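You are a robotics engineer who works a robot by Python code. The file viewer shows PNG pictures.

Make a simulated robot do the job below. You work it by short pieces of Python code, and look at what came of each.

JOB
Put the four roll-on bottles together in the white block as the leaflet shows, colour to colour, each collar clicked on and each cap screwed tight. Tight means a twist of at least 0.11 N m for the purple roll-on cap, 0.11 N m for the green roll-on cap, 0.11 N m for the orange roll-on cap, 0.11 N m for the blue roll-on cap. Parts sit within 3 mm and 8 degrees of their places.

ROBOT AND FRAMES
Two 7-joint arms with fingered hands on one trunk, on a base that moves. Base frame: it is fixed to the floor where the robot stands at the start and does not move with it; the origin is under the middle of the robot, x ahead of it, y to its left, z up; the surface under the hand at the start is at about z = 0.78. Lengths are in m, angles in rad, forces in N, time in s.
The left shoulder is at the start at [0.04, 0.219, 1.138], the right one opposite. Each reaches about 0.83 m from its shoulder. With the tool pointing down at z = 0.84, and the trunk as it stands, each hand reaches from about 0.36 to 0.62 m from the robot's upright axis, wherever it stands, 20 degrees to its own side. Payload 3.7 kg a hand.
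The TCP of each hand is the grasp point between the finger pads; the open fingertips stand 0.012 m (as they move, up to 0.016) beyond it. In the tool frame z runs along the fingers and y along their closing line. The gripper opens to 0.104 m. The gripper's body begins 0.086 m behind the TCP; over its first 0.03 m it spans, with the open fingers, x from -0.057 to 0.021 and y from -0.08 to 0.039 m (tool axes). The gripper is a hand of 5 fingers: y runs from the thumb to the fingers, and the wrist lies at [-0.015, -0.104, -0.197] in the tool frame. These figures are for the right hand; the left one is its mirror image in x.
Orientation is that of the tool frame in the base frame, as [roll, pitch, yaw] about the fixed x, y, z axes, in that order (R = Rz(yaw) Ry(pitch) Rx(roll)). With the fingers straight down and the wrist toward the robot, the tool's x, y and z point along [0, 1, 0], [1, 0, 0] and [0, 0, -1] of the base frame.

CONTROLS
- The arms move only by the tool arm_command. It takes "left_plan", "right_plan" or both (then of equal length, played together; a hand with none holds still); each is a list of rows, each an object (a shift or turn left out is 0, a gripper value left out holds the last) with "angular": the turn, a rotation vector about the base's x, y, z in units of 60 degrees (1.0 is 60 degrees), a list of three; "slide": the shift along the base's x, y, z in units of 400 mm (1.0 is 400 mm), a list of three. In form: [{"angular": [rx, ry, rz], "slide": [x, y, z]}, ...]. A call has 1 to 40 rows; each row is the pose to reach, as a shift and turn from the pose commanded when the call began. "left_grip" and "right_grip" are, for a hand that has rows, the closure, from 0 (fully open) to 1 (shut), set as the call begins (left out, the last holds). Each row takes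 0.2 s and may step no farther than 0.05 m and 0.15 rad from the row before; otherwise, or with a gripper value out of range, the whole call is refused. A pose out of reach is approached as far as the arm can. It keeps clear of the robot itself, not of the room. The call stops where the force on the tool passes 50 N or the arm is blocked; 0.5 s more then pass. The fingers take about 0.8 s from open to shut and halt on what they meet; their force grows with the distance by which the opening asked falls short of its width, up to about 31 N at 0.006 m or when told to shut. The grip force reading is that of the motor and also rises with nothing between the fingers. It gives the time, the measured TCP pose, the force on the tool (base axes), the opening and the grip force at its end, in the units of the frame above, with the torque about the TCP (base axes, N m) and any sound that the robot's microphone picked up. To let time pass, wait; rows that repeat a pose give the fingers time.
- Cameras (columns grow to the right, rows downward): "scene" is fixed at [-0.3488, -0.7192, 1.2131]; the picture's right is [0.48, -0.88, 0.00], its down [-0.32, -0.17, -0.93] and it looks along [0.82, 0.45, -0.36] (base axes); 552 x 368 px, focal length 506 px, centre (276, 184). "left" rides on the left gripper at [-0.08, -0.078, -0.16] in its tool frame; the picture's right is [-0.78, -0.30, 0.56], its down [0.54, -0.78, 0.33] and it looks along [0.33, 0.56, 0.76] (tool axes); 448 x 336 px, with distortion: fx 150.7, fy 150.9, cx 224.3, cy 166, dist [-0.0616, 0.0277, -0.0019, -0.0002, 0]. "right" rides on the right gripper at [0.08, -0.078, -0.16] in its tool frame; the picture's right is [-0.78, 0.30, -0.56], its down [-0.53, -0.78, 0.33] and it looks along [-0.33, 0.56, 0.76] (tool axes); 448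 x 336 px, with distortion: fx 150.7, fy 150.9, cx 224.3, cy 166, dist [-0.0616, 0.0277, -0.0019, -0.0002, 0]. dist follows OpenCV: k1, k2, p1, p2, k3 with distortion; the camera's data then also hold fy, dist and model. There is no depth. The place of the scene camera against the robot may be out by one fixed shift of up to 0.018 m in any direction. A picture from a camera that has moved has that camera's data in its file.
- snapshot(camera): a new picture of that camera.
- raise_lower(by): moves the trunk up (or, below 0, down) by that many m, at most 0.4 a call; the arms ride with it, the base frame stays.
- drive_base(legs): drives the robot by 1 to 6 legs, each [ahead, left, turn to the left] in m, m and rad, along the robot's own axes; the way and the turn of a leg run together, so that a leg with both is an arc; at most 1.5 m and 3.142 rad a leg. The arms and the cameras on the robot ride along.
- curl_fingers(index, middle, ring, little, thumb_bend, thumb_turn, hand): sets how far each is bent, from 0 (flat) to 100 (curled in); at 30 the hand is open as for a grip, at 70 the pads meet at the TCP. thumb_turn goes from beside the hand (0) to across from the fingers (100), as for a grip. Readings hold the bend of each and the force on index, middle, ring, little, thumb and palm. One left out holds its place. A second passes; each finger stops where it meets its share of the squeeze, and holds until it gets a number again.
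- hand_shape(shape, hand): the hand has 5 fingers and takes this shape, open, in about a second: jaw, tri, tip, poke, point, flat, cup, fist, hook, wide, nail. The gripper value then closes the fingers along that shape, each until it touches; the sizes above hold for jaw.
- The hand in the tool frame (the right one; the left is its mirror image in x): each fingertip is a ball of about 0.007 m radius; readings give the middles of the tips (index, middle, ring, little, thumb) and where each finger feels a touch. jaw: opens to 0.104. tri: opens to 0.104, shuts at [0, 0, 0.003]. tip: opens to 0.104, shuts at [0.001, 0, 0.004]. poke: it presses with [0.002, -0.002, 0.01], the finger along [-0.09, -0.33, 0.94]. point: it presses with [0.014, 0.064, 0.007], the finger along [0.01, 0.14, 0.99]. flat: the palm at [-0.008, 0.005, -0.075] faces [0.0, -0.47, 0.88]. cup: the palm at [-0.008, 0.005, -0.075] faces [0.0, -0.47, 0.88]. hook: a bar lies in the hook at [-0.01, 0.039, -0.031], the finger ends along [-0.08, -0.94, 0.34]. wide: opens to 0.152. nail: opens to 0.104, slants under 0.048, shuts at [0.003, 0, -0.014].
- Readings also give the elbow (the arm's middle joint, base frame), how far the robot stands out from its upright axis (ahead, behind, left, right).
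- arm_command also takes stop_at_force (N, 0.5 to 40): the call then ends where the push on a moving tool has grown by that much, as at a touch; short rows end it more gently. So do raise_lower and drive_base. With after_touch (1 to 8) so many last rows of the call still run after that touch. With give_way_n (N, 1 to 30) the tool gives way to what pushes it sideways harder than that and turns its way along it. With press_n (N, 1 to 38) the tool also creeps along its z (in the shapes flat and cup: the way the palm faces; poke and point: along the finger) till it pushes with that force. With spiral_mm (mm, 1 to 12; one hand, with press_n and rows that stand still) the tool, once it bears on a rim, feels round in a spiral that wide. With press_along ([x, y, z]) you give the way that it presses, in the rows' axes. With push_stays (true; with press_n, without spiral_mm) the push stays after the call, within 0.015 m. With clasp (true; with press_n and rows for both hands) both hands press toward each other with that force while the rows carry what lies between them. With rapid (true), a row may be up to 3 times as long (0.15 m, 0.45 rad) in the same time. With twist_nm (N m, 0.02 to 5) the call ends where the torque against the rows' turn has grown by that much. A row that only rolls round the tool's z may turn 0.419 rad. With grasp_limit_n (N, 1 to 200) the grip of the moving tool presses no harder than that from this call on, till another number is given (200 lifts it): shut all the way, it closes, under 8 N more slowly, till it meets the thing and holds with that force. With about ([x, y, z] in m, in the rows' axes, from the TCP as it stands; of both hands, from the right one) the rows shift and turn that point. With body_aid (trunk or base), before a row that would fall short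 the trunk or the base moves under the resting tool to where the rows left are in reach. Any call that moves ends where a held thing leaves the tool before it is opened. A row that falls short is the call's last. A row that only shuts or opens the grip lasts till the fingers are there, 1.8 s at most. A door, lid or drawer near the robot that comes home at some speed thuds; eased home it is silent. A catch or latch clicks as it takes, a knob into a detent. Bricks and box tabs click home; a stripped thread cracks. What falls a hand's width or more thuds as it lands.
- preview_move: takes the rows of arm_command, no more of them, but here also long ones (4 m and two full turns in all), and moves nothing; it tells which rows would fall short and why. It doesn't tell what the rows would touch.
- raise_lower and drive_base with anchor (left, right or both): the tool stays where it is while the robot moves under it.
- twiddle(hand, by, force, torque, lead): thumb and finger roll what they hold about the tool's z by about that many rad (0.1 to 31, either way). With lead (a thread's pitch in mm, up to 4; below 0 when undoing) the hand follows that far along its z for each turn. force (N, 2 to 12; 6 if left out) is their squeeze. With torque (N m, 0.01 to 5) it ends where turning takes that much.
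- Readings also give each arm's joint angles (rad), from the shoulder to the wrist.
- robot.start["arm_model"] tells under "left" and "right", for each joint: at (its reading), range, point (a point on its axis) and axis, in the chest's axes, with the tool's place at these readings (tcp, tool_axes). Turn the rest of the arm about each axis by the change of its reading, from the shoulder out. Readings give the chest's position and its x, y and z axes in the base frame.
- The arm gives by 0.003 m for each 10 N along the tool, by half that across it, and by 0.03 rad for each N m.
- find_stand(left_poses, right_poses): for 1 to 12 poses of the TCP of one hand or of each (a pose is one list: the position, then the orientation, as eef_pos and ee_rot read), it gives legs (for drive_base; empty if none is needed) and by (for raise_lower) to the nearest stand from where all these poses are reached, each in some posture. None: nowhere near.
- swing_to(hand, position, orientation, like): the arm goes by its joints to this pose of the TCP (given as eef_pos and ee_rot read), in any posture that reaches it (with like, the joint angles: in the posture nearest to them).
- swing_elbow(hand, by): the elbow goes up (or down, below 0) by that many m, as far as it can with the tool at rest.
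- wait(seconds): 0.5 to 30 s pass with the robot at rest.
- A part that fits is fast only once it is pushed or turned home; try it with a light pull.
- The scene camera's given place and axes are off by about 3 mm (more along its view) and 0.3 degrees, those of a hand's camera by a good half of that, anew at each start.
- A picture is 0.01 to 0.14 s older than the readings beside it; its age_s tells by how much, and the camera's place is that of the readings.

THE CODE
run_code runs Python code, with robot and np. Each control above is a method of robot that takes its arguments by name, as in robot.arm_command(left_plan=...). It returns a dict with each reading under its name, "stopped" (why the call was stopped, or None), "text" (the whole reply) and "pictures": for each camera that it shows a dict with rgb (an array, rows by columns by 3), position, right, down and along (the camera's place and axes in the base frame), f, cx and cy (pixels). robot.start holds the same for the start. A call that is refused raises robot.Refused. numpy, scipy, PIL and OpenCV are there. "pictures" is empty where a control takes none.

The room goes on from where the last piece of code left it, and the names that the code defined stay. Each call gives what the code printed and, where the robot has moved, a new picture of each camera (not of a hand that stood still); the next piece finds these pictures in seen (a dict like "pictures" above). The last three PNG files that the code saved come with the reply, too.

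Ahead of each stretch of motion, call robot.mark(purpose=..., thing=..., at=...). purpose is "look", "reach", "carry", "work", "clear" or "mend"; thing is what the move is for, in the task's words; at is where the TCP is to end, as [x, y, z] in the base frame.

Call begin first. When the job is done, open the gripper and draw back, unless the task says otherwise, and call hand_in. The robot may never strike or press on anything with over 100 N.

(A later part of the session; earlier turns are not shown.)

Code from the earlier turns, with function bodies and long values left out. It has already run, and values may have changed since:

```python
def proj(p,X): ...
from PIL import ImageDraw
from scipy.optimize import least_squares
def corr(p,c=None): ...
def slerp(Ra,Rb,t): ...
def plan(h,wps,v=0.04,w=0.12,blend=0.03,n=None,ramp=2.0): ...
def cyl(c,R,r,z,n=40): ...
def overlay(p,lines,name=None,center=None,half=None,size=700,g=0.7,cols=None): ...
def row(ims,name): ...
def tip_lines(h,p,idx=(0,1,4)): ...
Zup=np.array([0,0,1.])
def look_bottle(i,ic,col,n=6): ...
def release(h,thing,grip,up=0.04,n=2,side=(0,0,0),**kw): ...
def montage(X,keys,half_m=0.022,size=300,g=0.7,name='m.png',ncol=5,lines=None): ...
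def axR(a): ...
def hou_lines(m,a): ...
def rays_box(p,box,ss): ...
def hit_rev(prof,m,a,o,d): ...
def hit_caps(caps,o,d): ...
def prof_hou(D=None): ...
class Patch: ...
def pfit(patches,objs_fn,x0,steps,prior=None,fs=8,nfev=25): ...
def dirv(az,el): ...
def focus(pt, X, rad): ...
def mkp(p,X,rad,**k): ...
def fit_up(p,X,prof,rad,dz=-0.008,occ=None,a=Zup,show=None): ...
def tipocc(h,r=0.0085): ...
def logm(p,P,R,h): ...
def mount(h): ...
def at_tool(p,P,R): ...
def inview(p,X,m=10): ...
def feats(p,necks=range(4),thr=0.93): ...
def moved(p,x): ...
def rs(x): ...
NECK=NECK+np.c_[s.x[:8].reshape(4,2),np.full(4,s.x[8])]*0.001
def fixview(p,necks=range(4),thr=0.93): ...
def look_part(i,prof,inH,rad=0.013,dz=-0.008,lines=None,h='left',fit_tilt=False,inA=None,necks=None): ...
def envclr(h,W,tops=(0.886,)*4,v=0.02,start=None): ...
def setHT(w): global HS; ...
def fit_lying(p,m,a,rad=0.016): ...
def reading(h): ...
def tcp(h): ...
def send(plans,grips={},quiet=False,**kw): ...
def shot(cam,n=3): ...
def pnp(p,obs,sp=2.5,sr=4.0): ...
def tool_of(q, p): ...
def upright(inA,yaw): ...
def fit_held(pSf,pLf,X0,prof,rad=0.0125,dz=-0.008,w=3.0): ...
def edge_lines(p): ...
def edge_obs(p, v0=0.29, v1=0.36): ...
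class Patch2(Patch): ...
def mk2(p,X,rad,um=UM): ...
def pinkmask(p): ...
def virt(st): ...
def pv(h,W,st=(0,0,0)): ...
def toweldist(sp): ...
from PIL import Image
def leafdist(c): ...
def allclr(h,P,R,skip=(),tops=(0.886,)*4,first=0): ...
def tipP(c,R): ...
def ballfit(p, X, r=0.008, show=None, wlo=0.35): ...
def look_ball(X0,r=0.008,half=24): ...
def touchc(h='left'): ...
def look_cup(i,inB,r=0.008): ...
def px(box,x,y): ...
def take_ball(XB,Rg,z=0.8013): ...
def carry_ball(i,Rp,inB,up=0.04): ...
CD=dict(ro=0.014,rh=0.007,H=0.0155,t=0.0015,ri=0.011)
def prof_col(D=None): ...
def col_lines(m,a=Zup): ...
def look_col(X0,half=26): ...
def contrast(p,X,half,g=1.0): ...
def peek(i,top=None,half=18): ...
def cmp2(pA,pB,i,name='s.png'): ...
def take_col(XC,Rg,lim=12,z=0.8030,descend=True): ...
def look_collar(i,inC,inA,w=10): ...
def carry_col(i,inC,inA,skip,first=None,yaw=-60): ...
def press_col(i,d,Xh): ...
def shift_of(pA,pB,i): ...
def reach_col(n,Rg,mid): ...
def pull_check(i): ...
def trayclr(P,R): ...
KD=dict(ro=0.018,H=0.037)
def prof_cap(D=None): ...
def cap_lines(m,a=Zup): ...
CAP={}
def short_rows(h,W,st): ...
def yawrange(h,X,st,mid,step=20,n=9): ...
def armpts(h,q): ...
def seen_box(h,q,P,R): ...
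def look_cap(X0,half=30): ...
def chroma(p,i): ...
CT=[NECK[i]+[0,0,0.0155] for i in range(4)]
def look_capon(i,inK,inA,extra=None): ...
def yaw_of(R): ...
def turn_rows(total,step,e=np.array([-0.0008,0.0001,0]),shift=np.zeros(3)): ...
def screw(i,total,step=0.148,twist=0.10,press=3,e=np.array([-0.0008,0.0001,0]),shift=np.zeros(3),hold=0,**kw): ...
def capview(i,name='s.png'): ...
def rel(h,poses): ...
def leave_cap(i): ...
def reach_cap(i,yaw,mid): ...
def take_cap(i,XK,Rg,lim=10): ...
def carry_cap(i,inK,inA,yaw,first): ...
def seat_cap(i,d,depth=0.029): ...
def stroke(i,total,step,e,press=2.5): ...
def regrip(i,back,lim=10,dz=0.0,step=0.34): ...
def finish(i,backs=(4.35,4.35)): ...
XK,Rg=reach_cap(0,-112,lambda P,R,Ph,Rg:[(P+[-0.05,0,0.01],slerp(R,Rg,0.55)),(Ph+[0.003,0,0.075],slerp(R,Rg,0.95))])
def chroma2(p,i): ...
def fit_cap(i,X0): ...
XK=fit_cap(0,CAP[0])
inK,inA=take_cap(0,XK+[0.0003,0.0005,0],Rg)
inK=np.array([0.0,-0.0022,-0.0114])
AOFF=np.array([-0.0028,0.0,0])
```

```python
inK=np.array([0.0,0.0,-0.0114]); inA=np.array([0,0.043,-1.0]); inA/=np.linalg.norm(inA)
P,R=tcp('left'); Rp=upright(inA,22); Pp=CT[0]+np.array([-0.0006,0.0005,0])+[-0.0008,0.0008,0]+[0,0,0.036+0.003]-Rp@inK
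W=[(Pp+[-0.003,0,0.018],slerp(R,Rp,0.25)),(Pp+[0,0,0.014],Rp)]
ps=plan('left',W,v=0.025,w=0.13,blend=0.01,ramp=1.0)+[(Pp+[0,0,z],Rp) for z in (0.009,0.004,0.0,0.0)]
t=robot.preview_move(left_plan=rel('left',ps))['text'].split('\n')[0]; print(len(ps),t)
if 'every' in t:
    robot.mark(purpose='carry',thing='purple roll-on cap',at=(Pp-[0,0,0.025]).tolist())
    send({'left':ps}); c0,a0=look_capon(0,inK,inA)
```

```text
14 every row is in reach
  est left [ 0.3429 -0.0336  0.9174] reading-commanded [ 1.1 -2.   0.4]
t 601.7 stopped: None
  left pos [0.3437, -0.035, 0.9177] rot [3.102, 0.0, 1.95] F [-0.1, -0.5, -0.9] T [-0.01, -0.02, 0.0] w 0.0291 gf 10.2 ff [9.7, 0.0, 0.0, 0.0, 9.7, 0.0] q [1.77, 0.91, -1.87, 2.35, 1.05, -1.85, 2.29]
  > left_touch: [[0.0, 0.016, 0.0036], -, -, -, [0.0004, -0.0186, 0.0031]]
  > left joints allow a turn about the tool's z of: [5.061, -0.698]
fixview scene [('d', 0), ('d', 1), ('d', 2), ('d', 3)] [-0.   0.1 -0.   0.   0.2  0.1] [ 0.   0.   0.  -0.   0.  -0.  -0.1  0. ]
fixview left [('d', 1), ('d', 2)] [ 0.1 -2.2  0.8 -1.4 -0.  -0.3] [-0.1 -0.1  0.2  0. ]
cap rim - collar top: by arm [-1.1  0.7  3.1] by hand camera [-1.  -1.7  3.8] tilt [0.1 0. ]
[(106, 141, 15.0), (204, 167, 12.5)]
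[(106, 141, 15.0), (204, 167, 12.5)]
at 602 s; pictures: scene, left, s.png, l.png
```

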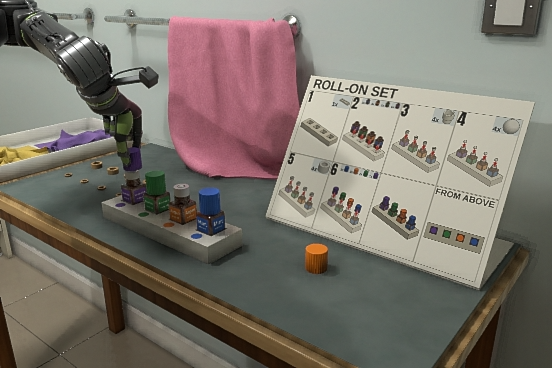

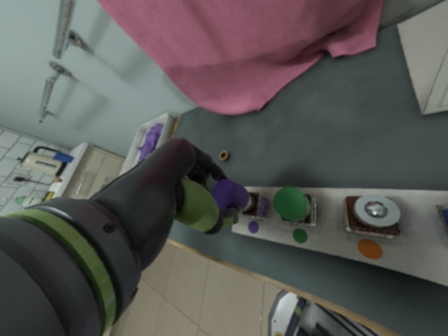

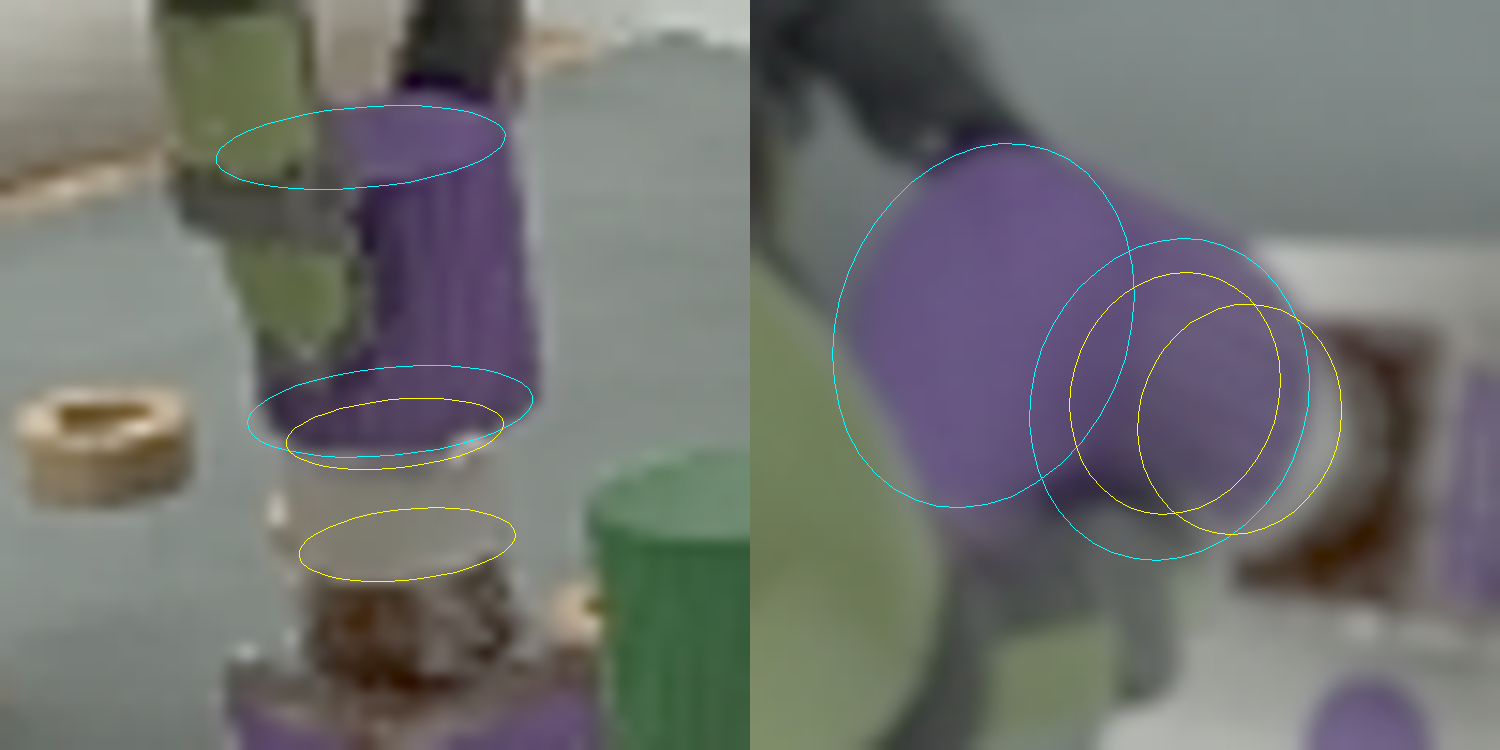

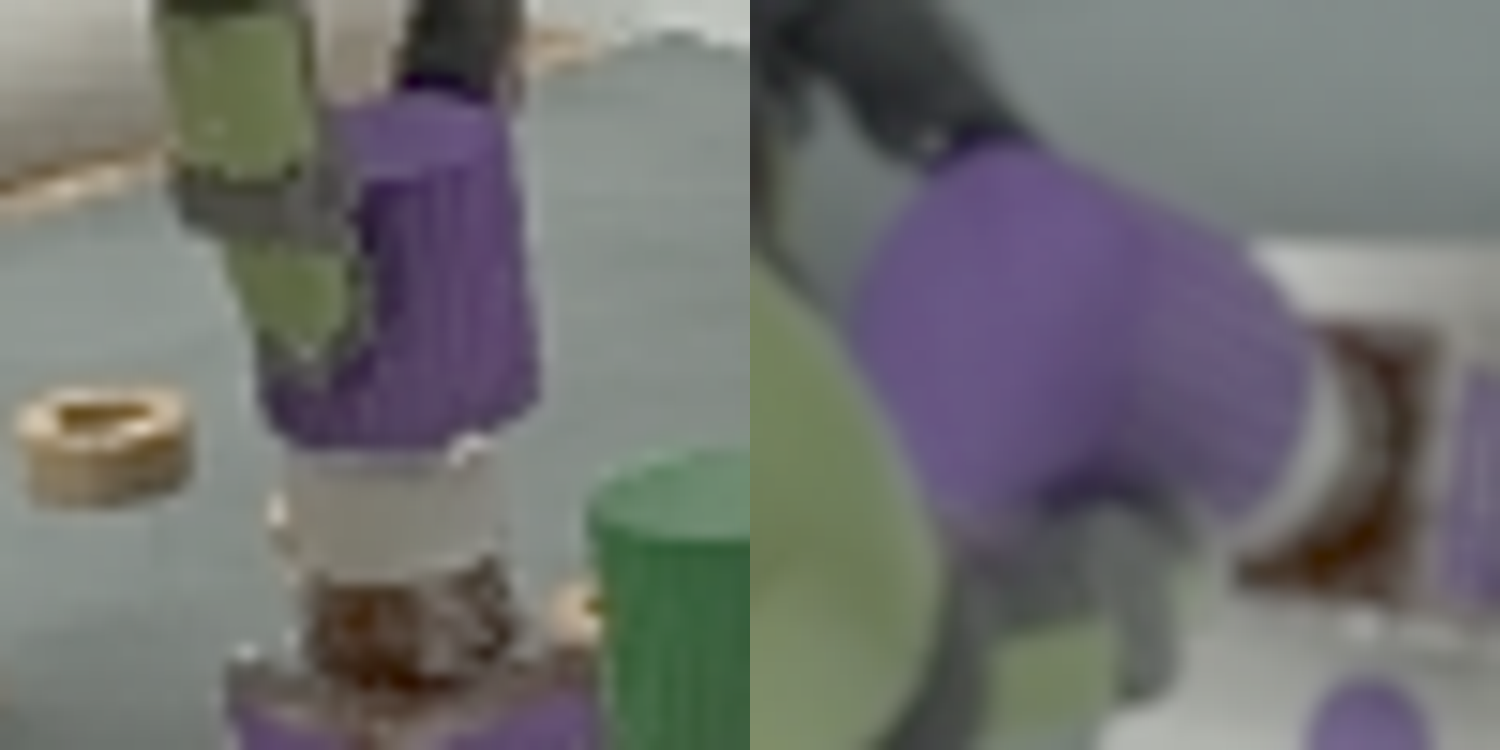

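```python
print(tcp('left'))
print(inK,inA,AOFF)
```

```text
(array([ 0.34291946, -0.03361158,  0.91739525]), array([[-3.73279755e-01,  9.26902313e-01,  3.89143481e-02],
       [ 9.27718828e-01,  3.72951143e-01,  1.56595180e-02],
       [ 1.69287208e-06,  4.19469545e-02, -9.99119839e-01]]))
[ 0.      0.     -0.0114] [ 0.          0.0429603  -0.99907678] [-0.0028  0.      0.    ]
at 602 s; pictures: none, as the robot has not moved
```

```python
tr=seat_cap(0,[-0.0015,0.0008]); look_capon(0,inK,inA)
```

```text
est left [ 0.3415 -0.0332  0.9146] reading-commanded [ 0.5 -1.9 -0. ]
t 603.0 stopped: stopped in row 4 (left hand): the force on the tool changed by as much as was asked; the commanded pose now lies on the row's line, as far along as the tool got
  left pos [0.3419, -0.0347, 0.9146] rot [3.102, 0.001, 1.949] F [-0.4, 0.2, 0.1] T [0.01, 0.01, 0.03] w 0.0297 gf 9.4 ff [9.6, 0.1, 0.0, 0.0, 10.0, 0.0] q [1.79, 0.91, -1.9, 2.35, 1.06, -1.84, 2.31]
  > left_touch: [[0.0003, 0.0152, 0.0036], -, -, -, [0.001, -0.0195, 0.003]]
  > left joints allow a turn about the tool's z of: [5.061, -0.698]
  > stopped in row 4 (left hand): the force on the tool changed by as much as was asked; the commanded pose now lies on the row's line, as far along as the tool got
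travel [-1.8  0.3 -3.1]
fixview scene [('d', 1), ('d', 2), ('d', 3)] [-0.1  0.1 -0.1  0.1  0.2  0.1] [ 0.  -0.   0.  -0.  -0.1  0. ]
fixview left [('d', 1), ('d', 2)] [-0.3 -1.2  0.1 -1.   0.3 -0.4] [ 0.  -0.1  0.   0.1]
cap rim - collar top: by arm [-2.5  1.1  0.3] by hand camera [-2.8 -0.3  0.4] tilt [0.1 0. ]
[(106, 142, 15.0), (204, 166, 12.5)]
[(106, 142, 15.0), (204, 166, 12.5)]
at 603 s; pictures: scene, left, s.png, l.png
```

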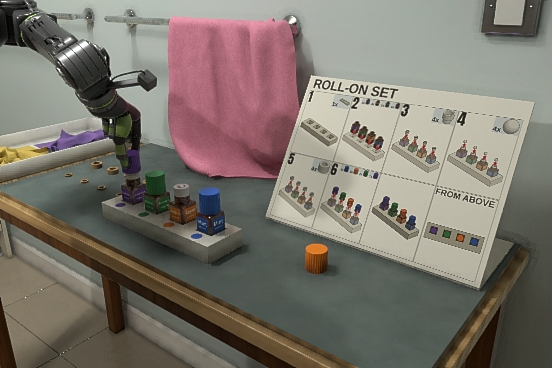

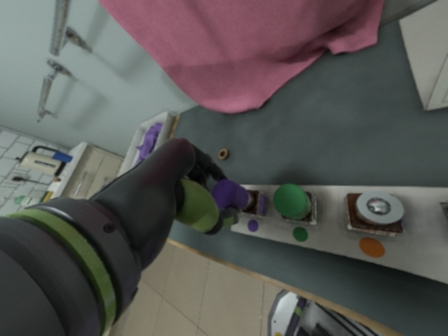

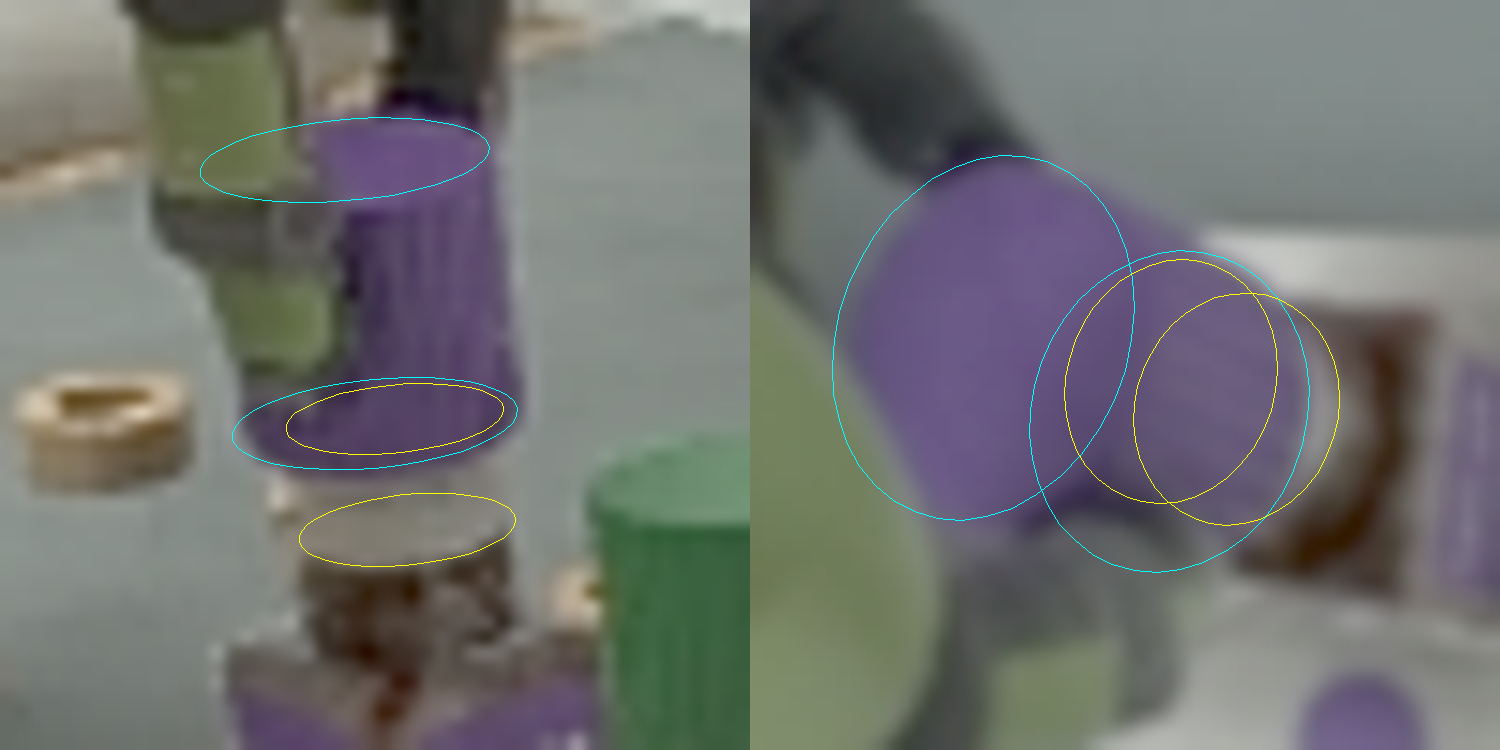

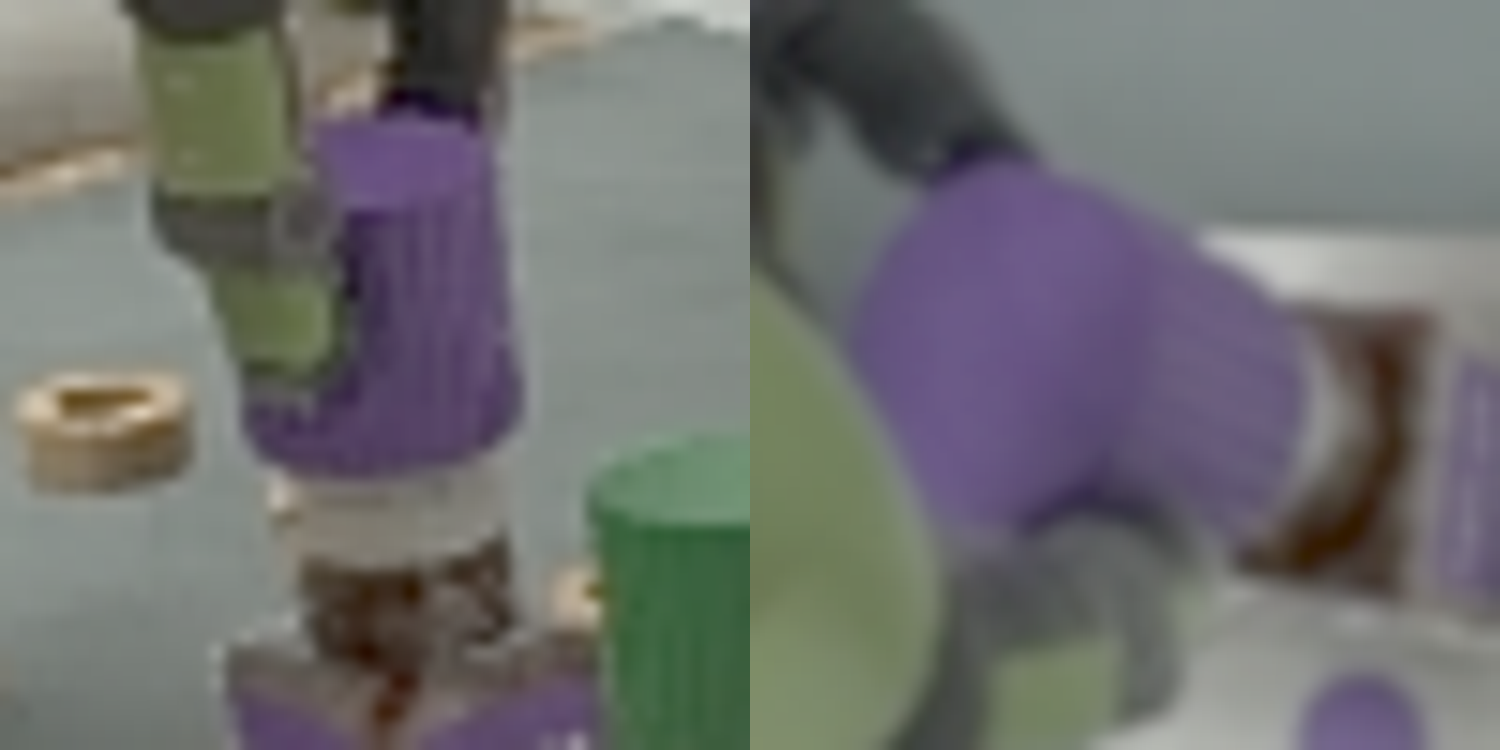

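```python
print(KD,CD)
pS=shot('scene',16); pL=shot('left',16); P,R=tcp('left'); pT=at_tool(pL,P,R)
pSf=fixview(pS,[],0.9); pLf=fixview(pT,[])
def colL(c): return [cyl(c,np.eye(3),CD['ro'],-CD['H'],80),cyl(c,np.eye(3),CD['ro'],0,80)]
def capL(b): return [cyl(b,np.eye(3),KD['ro'],0,80),cyl(b,np.eye(3),KD['ro'],KD['H'],80)]
cs=[(255,255,0)]*2+[(0,255,255)]*2
ctr=CT[0]-[0,0,0.008]
A=overlay(pLf,colL(CT[0])[:1]+[cyl(CT[0],np.eye(3),KD['ro'],0,80)],center=ctr,half=16,size=760,g=0.5,cols=[(255,255,0),(0,255,255)])
B=overlay(pLf,colL(CT[2]),center=CT[2]-[0,0,0.008],half=32,size=760,g=0.7,cols=cs)
row([A,B],'l.png')
A=overlay(pSf,colL(CT[0])[:1]+[cyl(CT[0],np.eye(3),KD['ro'],0,80)],center=ctr,half=18,size=760,g=0.6,cols=[(255,255,0),(0,255,255)])
B=overlay(pSf,colL(CT[2]),center=CT[2]-[0,0,0.008],half=18,size=760,g=0.7,cols=cs)
row([A,B],'s.png')
```

```text
{'ro': 0.018, 'H': 0.036} {'ro': 0.0141, 'rh': 0.007, 'H': 0.0155, 't': 0.0015, 'ri': 0.011}
fixview scene [('d', 1), ('d', 2), ('d', 3)] [-0.1  0.1 -0.1  0.1  0.2  0.1] [ 0.  -0.   0.  -0.  -0.1  0. ]
fixview left [('d', 1), ('d', 2)] [-0.3 -1.2  0.1 -1.   0.3 -0.4] [ 0.  -0.1  0.   0.1]
[(223, 181, 23.75), (343, 176, 11.875)]
[(114, 155, 21.11111111111111), (163, 172, 21.11111111111111)]
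at 603 s; pictures: l.png, s.png
```

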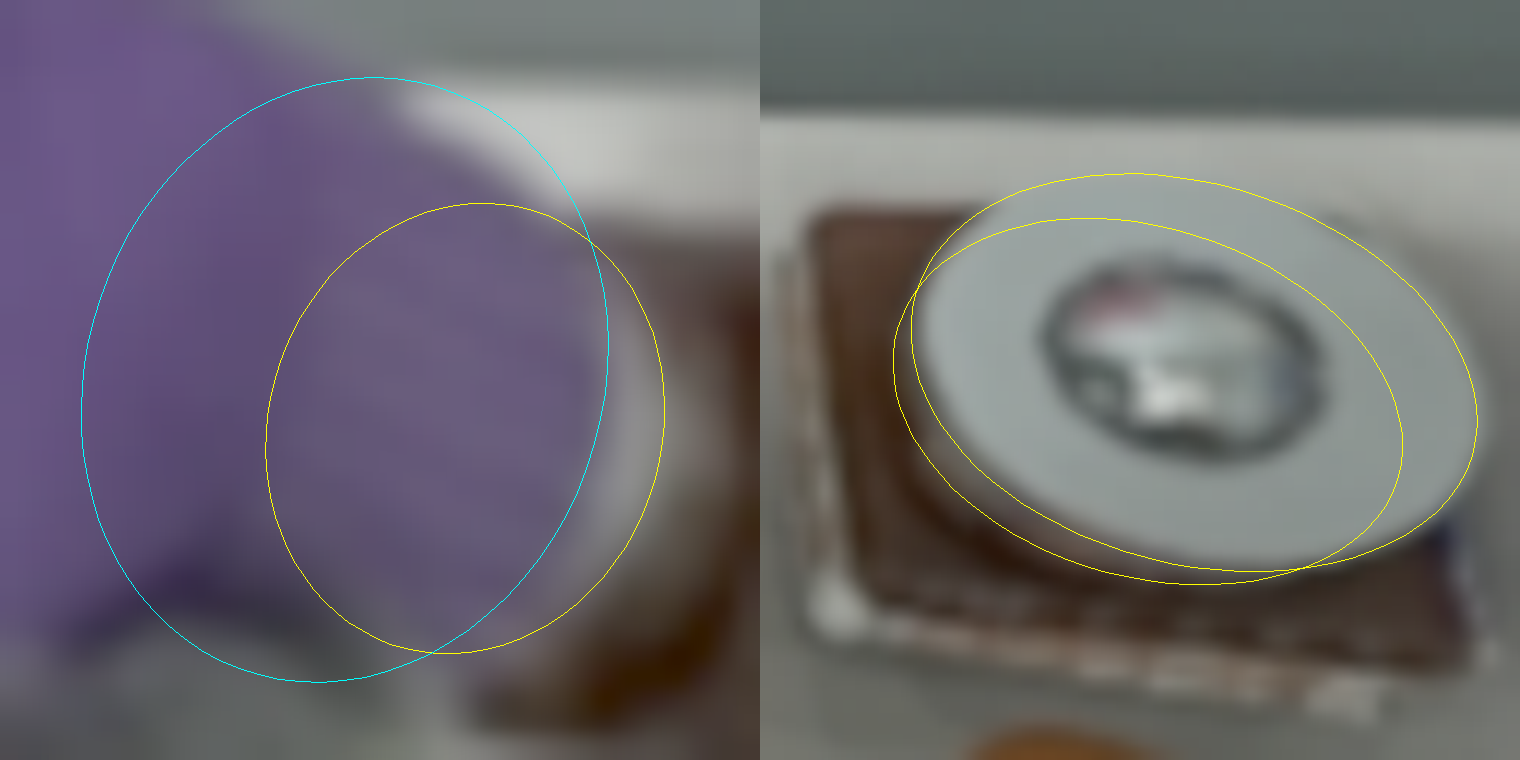

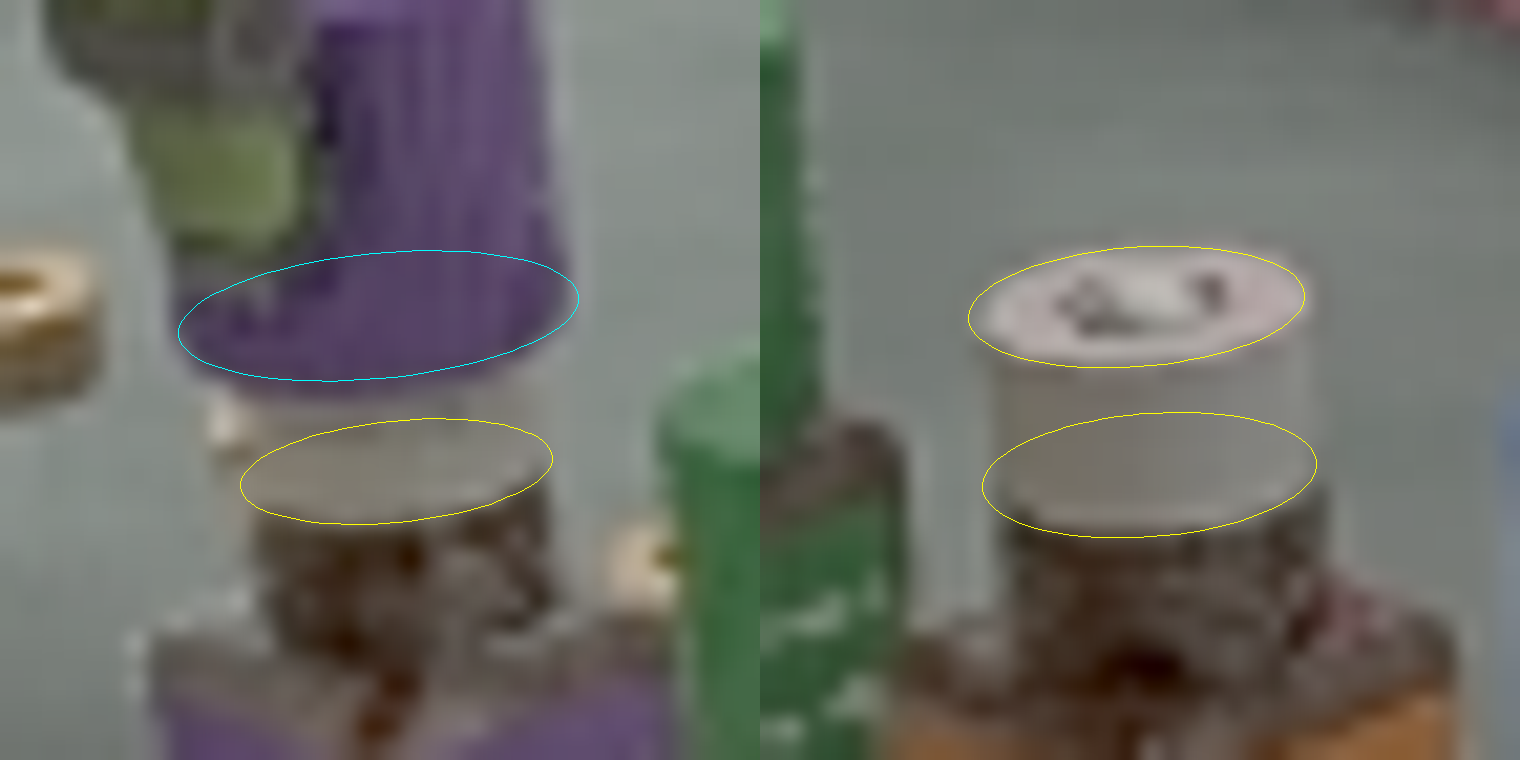

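```python
import cv2
from scipy.spatial import ConvexHull
from scipy.ndimage import map_coordinates
def up(a,box,n,s=16):
    x0,y0=box; yy,xx=np.mgrid[0:n*s,0:n*s]; return map_coordinates(a,[y0+(yy+0.5)/s-0.5,x0+(xx+0.5)/s-0.5],order=3)
def chrom(p): a=p['rgb'].astype(float); return (a[...,2]+a[...,0])/2-a[...,1]
def lum(p): return p['rgb'].astype(float).mean(2)
ims=[]
for p,box,n in ((pSf,(110,140),48),(pLf,(208,172),48)):
    a=p['rgb'].astype(float)
    c=up((a[...,2]-a[...,1]),box,n); ims.append(Image.fromarray(np.clip(c*5+60,0,255).astype(np.uint8)).convert('RGB'))
row(ims,'s.png')
ims=[]
for p,box,n in ((pSf,(110,145),48),(pLf,(218,180),48)):
    c=np.stack([up(p['rgb'][...,k].astype(float),box,n) for k in range(3)],2); c=255*(np.clip(c,0,255)/np.percentile(c,99.5)).clip(0,1)**0.75; ims.append(Image.fromarray(c.astype(np.uint8)))
row(ims,'l.png')
print(feats(pT,[],0.7))
```

```text
[None, None]
[None, None]
{('d', 0): array([252.44745646, 225.28727486]), ('d', 1): array([299.72136642, 233.78654076]), ('d', 2): array([370.69366972, 246.6863041 ])}
at 603 s; pictures: s.png, l.png
```

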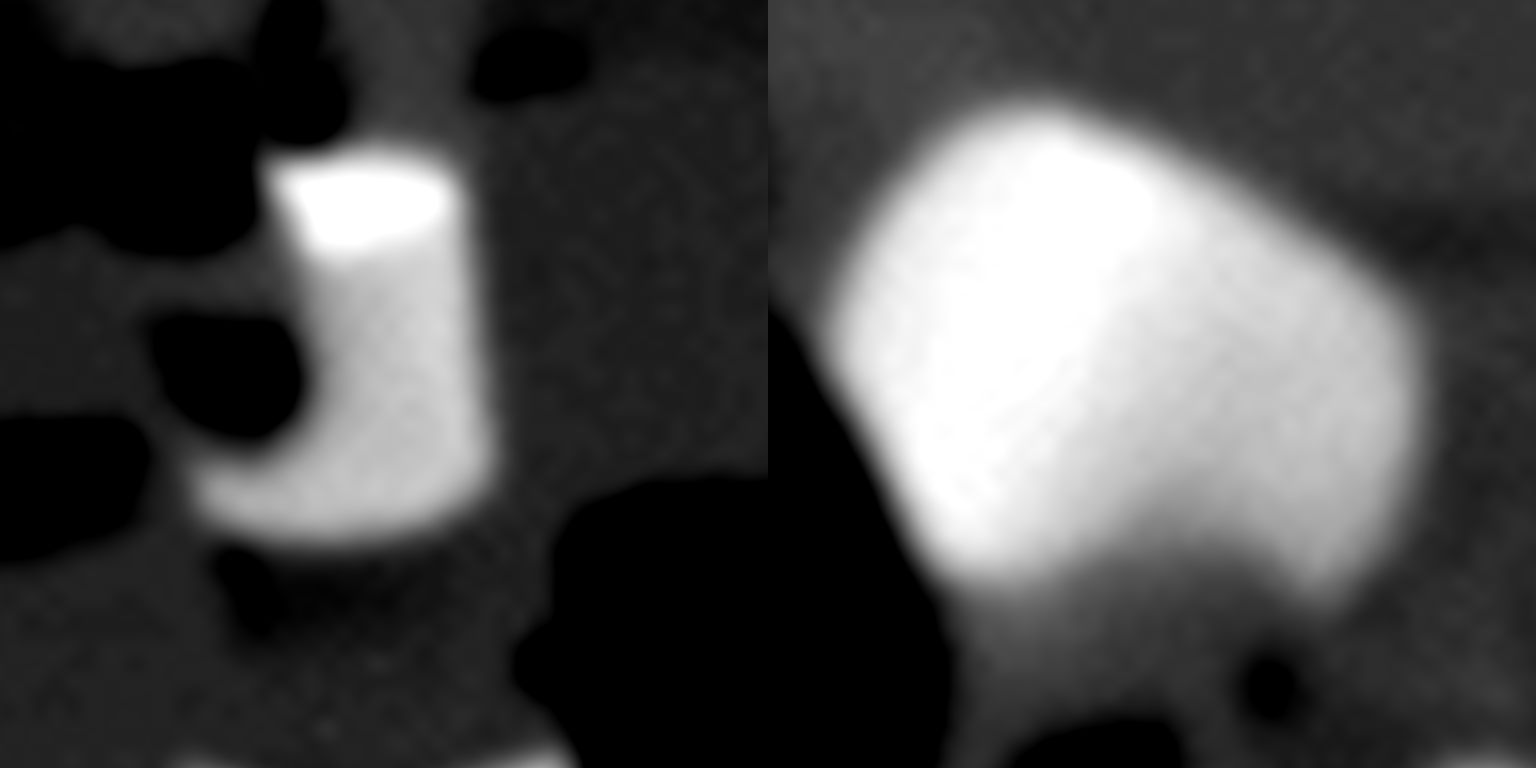

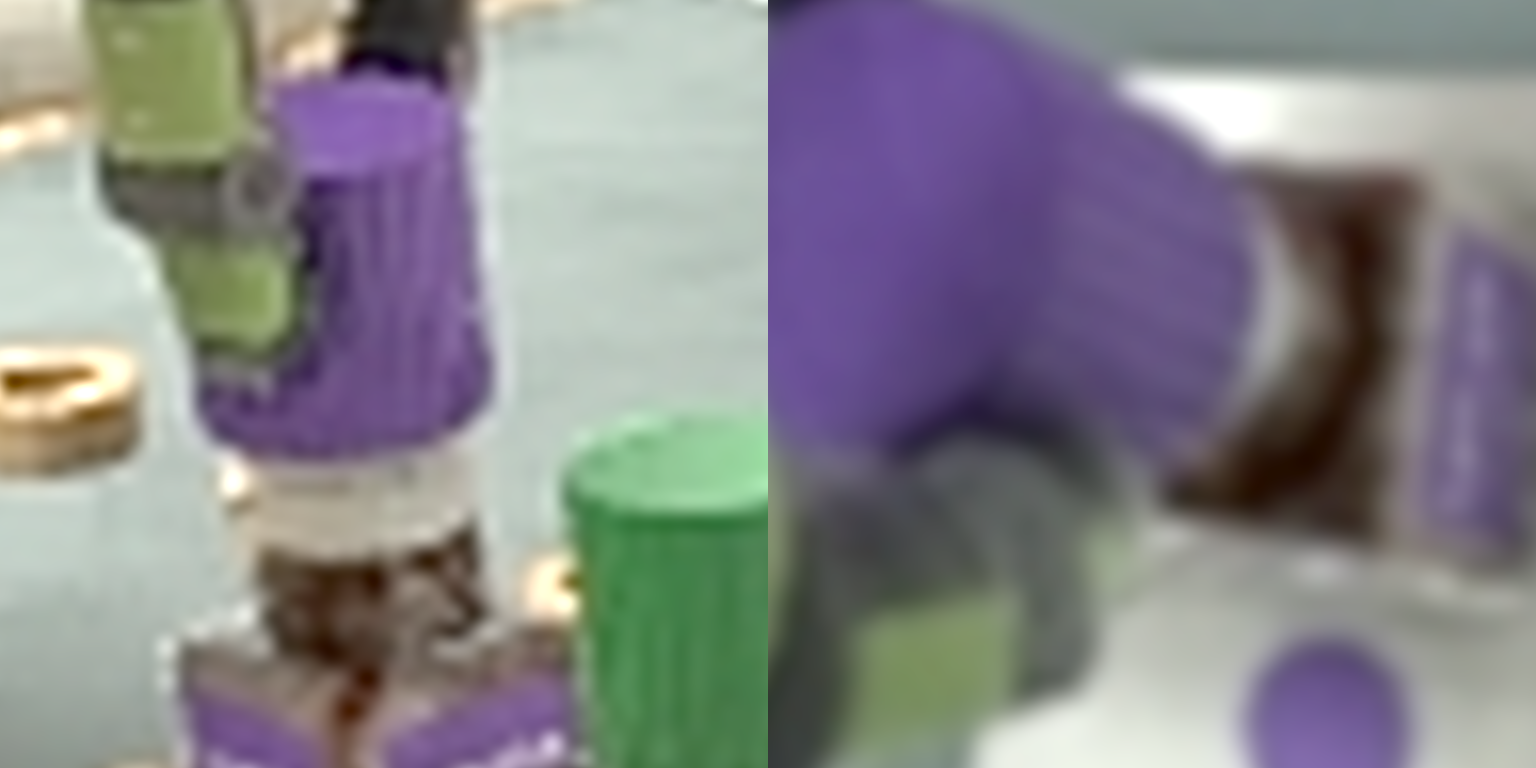

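```python
pLf2=fixview(pT,[],0.7)
def hullpts(p,lines,n=70):
    U=np.vstack([proj(corr(p),l) for l in lines]); H=U[ConvexHull(U).vertices]; H=np.vstack([H,H[:1]])
    s=np.r_[0,np.cumsum(np.linalg.norm(np.diff(H,axis=0),axis=1))]; t=np.linspace(0,s[-1],n,endpoint=False)
    f=lambda t:np.stack([np.interp(t%s[-1],s,H[:,0]),np.interp(t%s[-1],s,H[:,1])],1)
    Q=f(t); T=f(t+0.4)-f(t-0.4); T/=np.linalg.norm(T,axis=1)[:,None]; N=np.stack([T[:,1],-T[:,0]],1)
    if ((Q-Q.mean(0))*N).sum()<0: N=-N
    return Q,N
def edges(img,Q,N,rng=2.5,sign=-1):
    t=np.arange(-rng,rng+0.01,0.05); out=[]
    for q,n in zip(Q,N):
        pts=q+t[:,None]*n; v=map_coordinates(img,[pts[:,1],pts[:,0]],order=3); g=sign*np.gradient(v); w=np.clip(g-0.5*g.max(),0,None)
        out.append(q+n*(w@t)/w.sum() if w.sum()>0 else q*np.nan)
    return np.array(out)
def hulld(p,lines,E):
    U=np.vstack([proj(corr(p),l) for l in lines]); eq=ConvexHull(U).equations; return (E@eq[:,:2].T+eq[:,2]).max(1)
def capl(x):
    a=np.array([x[3],x[4],1.]); a/=np.linalg.norm(a); Rr=axR(a); b=np.array(x[:3]); return [cyl(b,Rr,KD['ro'],0,60),cyl(b,Rr,KD['ro'],KD['H'],60)]
x=np.r_[CT[0]+[-0.002,0,-0.001],0,0]
bg=lambda p:p['rgb'][...,2].astype(float)-p['rgb'][...,1]
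def selS(E): u=(E-[110,140]+0.5)*16; return ((u[:,0]>385)&(u[:,1]<300))|(u[:,0]>430)|(u[:,1]>480)
def selL(E): u=(E-[208,172]+0.5)*16; return (u[:,1]<310)|((u[:,0]>580)&(u[:,1]<570))
for it in range(3):
    Es=[]
    for p,sel in ((pSf,selS),(pLf2,selL)):
        Q,N=hullpts(p,capl(x)); k=sel(Q); Es.append(edges(bg(p),Q[k],N[k]))
    s=least_squares(lambda y:np.r_[hulld(pSf,capl(y[:5]*[.001,.001,.001,.02,.02]+np.r_[CT[0],0,0]),Es[0])-y[5],hulld(pLf2,capl(y[:5]*[.001,.001,.001,.02,.02]+np.r_[CT[0],0,0]),Es[1])-y[6],y[5:]*1.0],np.zeros(7)+0.01,loss='soft_l1',f_scale=0.2,diff_step=None,x_scale=1)
    x=s.x[:5]*[.001,.001,.001,.02,.02]+np.r_[CT[0],0,0]; print('rim-CT mm',s.x[:3].round(2),'tilt deg',np.degrees(x[3:]).round(1),'bias',s.x[5:].round(2),'rms',np.sqrt(np.mean(s.fun**2)).round(2))
# collar bottom edge
def ringpts(p,c,r):
    L=cyl(c,np.eye(3),r,0,49)[:-1]; Q=proj(corr(p),L); T=np.roll(Q,-1,0)-np.roll(Q,1,0); T/=np.linalg.norm(T,axis=1)[:,None]; N=np.stack([T[:,1],-T[:,0]],1)
    if ((Q-Q.mean(0))*N).sum()<0: N=-N
    d=np.array(corr(p)['position'])[:2]-c[:2]; d/=np.linalg.norm(d); k=((L-c)[:,:2]@d)/r>0.62; return Q[k],N[k]
c=NECK[0].copy()
for it in range(3):
    Ec=[edges(lum(p),*ringpts(p,c,CD['ro']),rng=2.0) for p in (pSf,pLf2)]
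    s=least_squares(lambda y:np.concatenate([hulld(p,[cyl(NECK[0]+y*0.001,np.eye(3),CD['ro'],0,80)],E) for p,E in zip((pSf,pLf2),Ec)]+[[y[2]*0.5]]),np.zeros(3)+0.01,loss='soft_l1',f_scale=0.2)
    c=NECK[0]+s.x*0.001; print('collar bottom - NECK',s.x.round(2),np.sqrt(np.mean(s.fun**2)).round(2))
ims=[]
for p,E,E2 in zip((pSf,pLf2),Es,Ec):
    im=overlay(p,capl(x)+[cyl(c,np.eye(3),CD['ro'],0,80)],center=CT[0]+[0,0,0.008],half=26,size=760,g=0.6,cols=[(0,255,255)]*2+[(255,255,0)]); d=ImageDraw.Draw(im); x0,y0,sc=im.info['box']
    for q in (np.vstack([E,E2])-[x0,y0]+0.5)*sc: d.ellipse([q[0]-2,q[1]-2,q[0]+2,q[1]+2],fill=(255,0,0))
    ims.append(im)
row(ims,'s.png')
```

```text
fixview left [('d', 0), ('d', 1), ('d', 2)] [-0.3 -1.2 -0.  -1.2  0.3 -0.6] [ 0.1 -0.  -0.  -0.1  0.   0.1]
rim-CT mm [-2.25 -0.43  0.35] tilt deg [-2.7 -3.3] bias [-0.05 -0.32] rms 0.19
rim-CT mm [-2.14 -0.35  0.39] tilt deg [-3.1 -3.6] bias [-0.06 -0.31] rms 0.2
rim-CT mm [-2.14 -0.36  0.41] tilt deg [-3.1 -3.7] bias [-0.06 -0.3 ] rms 0.2
collar bottom - NECK [-1.1  -0.37  0.26] 0.23
collar bottom - NECK [-1.17 -0.37  0.28] 0.26
collar bottom - NECK [-1.18 -0.38  0.29] 0.26
[(105, 140, 14.615384615384615), (207, 169, 14.615384615384615)]
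at 603 s; pictures: s.png
```

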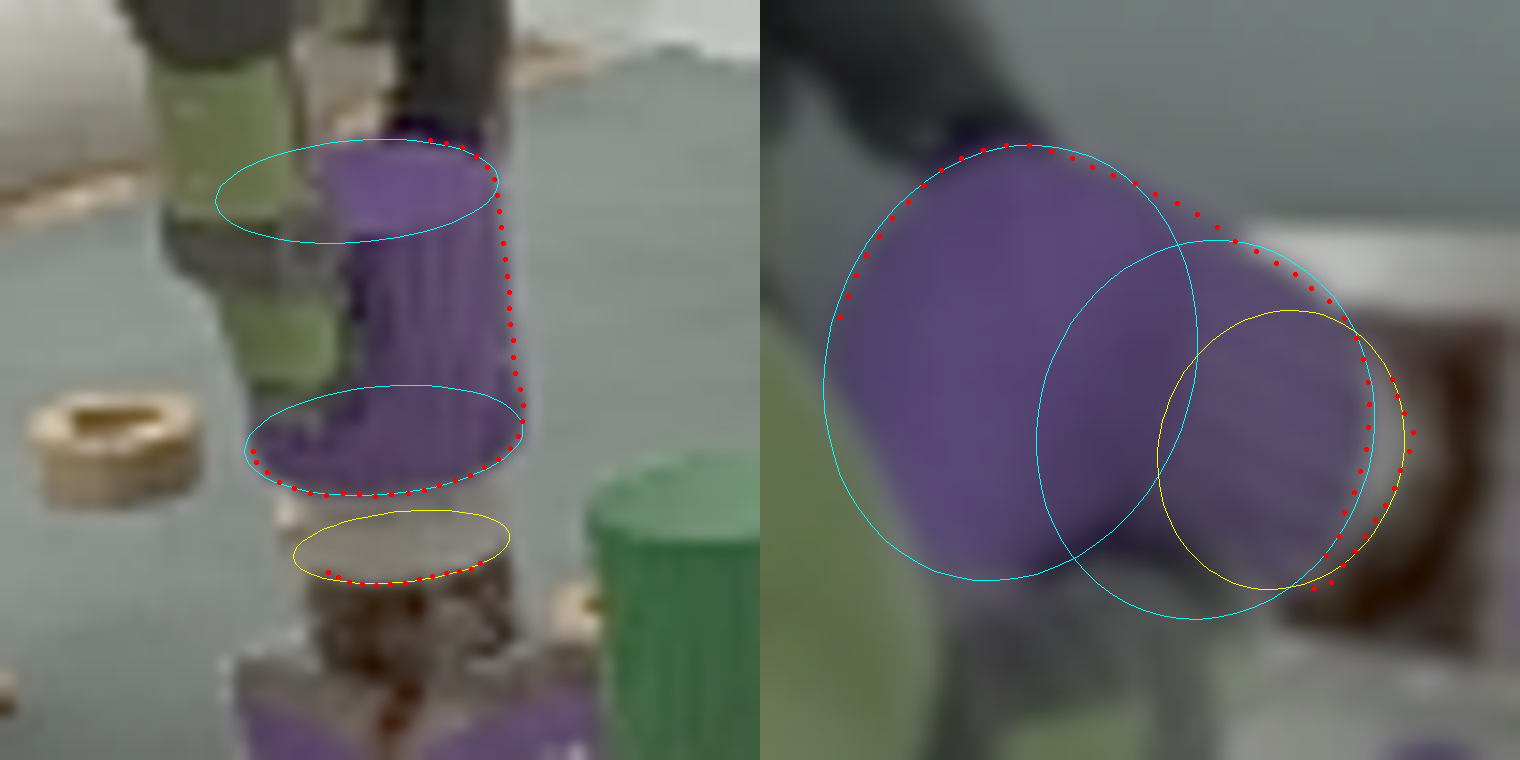

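```python
def topnear(p,x):
    a=np.array([x[3],x[4],1.]); a/=np.linalg.norm(a); return ringpts(p,np.array(x[:3])+a*KD['H'],KD['ro'])
def fitc(views,x0,base,free=(0,1,2,3,4),bw=1.0):
    x=np.array(x0,float); sc=np.array([.001,.001,.001,.02,.02]); free=list(free)
    for it in range(3):
        Es=[];Et=[]
        for p,img,sel,img2,sel2 in views:
            Q,N=hullpts(p,capl(x)); k=sel(Q); Es.append(edges(img,Q[k],N[k],rng=2.0))
            Q,N=topnear(p,x); k=sel2(Q); Et.append(edges(img2,Q[k],N[k],rng=1.8))
        def X(y): z=np.array(x0,float); z[free]+=y[:len(free)]*sc[free]; return z
        def rs(y):
            L=capl(X(y)); b=y[len(free):]
            return np.concatenate([hulld(v[0],L,E)-b[j] for j,(v,E) in enumerate(zip(views,Es))]+[hulld(v[0],L[1:],E) for v,E in zip(views,Et) if len(E)]+[b*bw])
        s=least_squares(rs,np.zeros(len(free)+len(views))+0.01,loss='soft_l1',f_scale=0.2); x=X(s.x)
    print('rim-base',((x[:3]-base)*1000).round(2),'tilt',np.degrees(x[3:]).round(1),'bias',s.x[len(free):].round(2),'rms',np.sqrt(np.mean(s.fun**2)).round(2))
    ims=[]
    for v,E,E2 in zip(views,Es,Et):
        im=overlay(v[0],capl(x),center=x[:3]+[0,0,0.016],half=24,size=700,g=0.6); d=ImageDraw.Draw(im); x0_,y0,s_=im.info['box']
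        for q in (np.vstack([E,E2]) if len(E2) else E)-[x0_,y0]+0.5: q=q*s_; d.ellipse([q[0]-2,q[1]-2,q[0]+2,q[1]+2],fill=(255,0,0))
        ims.append(im)
    return x,ims
def selS2(E): u=(E-[110,140]+0.5)*16; return u[:,0]>320
def selL2(E): u=(E-[208,172]+0.5)*16; return u[:,1]<430
x,ims=fitc([(pSf,bg(pSf),selS,lum(pSf),selS2),(pLf2,bg(pLf2),selL,bg(pLf2),selL2)],np.r_[CT[0]+[-0.002,0,0],-0.03,-0.03],CT[0]); row(ims,'s.png')
gg=lambda p:p['rgb'][...,1].astype(float)-(p['rgb'][...,0].astype(float)+p['rgb'][...,2])/2
al=lambda E:np.ones(len(E),bool); no=lambda E:np.zeros(len(E),bool)
b1=np.r_[NECK[1][:2],0.863]
xg,ims=fitc([(pSf,gg(pSf),al,lum(pSf),al),(pLf2,gg(pLf2),al,gg(pLf2),no)],np.r_[b1,0,0],b1); row(ims,'l.png')
```

```text
rim-base [-2.17 -0.68 -0.2 ] tilt [-1.5 -1.1] bias [-0.04 -0.48] rms 0.27
[(106, 138, 14.583333333333334), (207, 171, 14.583333333333334)]
rim-base [-0.62  0.25 -1.1 ] tilt [ 0.5 -0.5] bias [-0.11 -0.48] rms 0.26
[(131, 159, 14.583333333333334), (268, 178, 14.583333333333334)]
at 603 s; pictures: s.png, l.png
```

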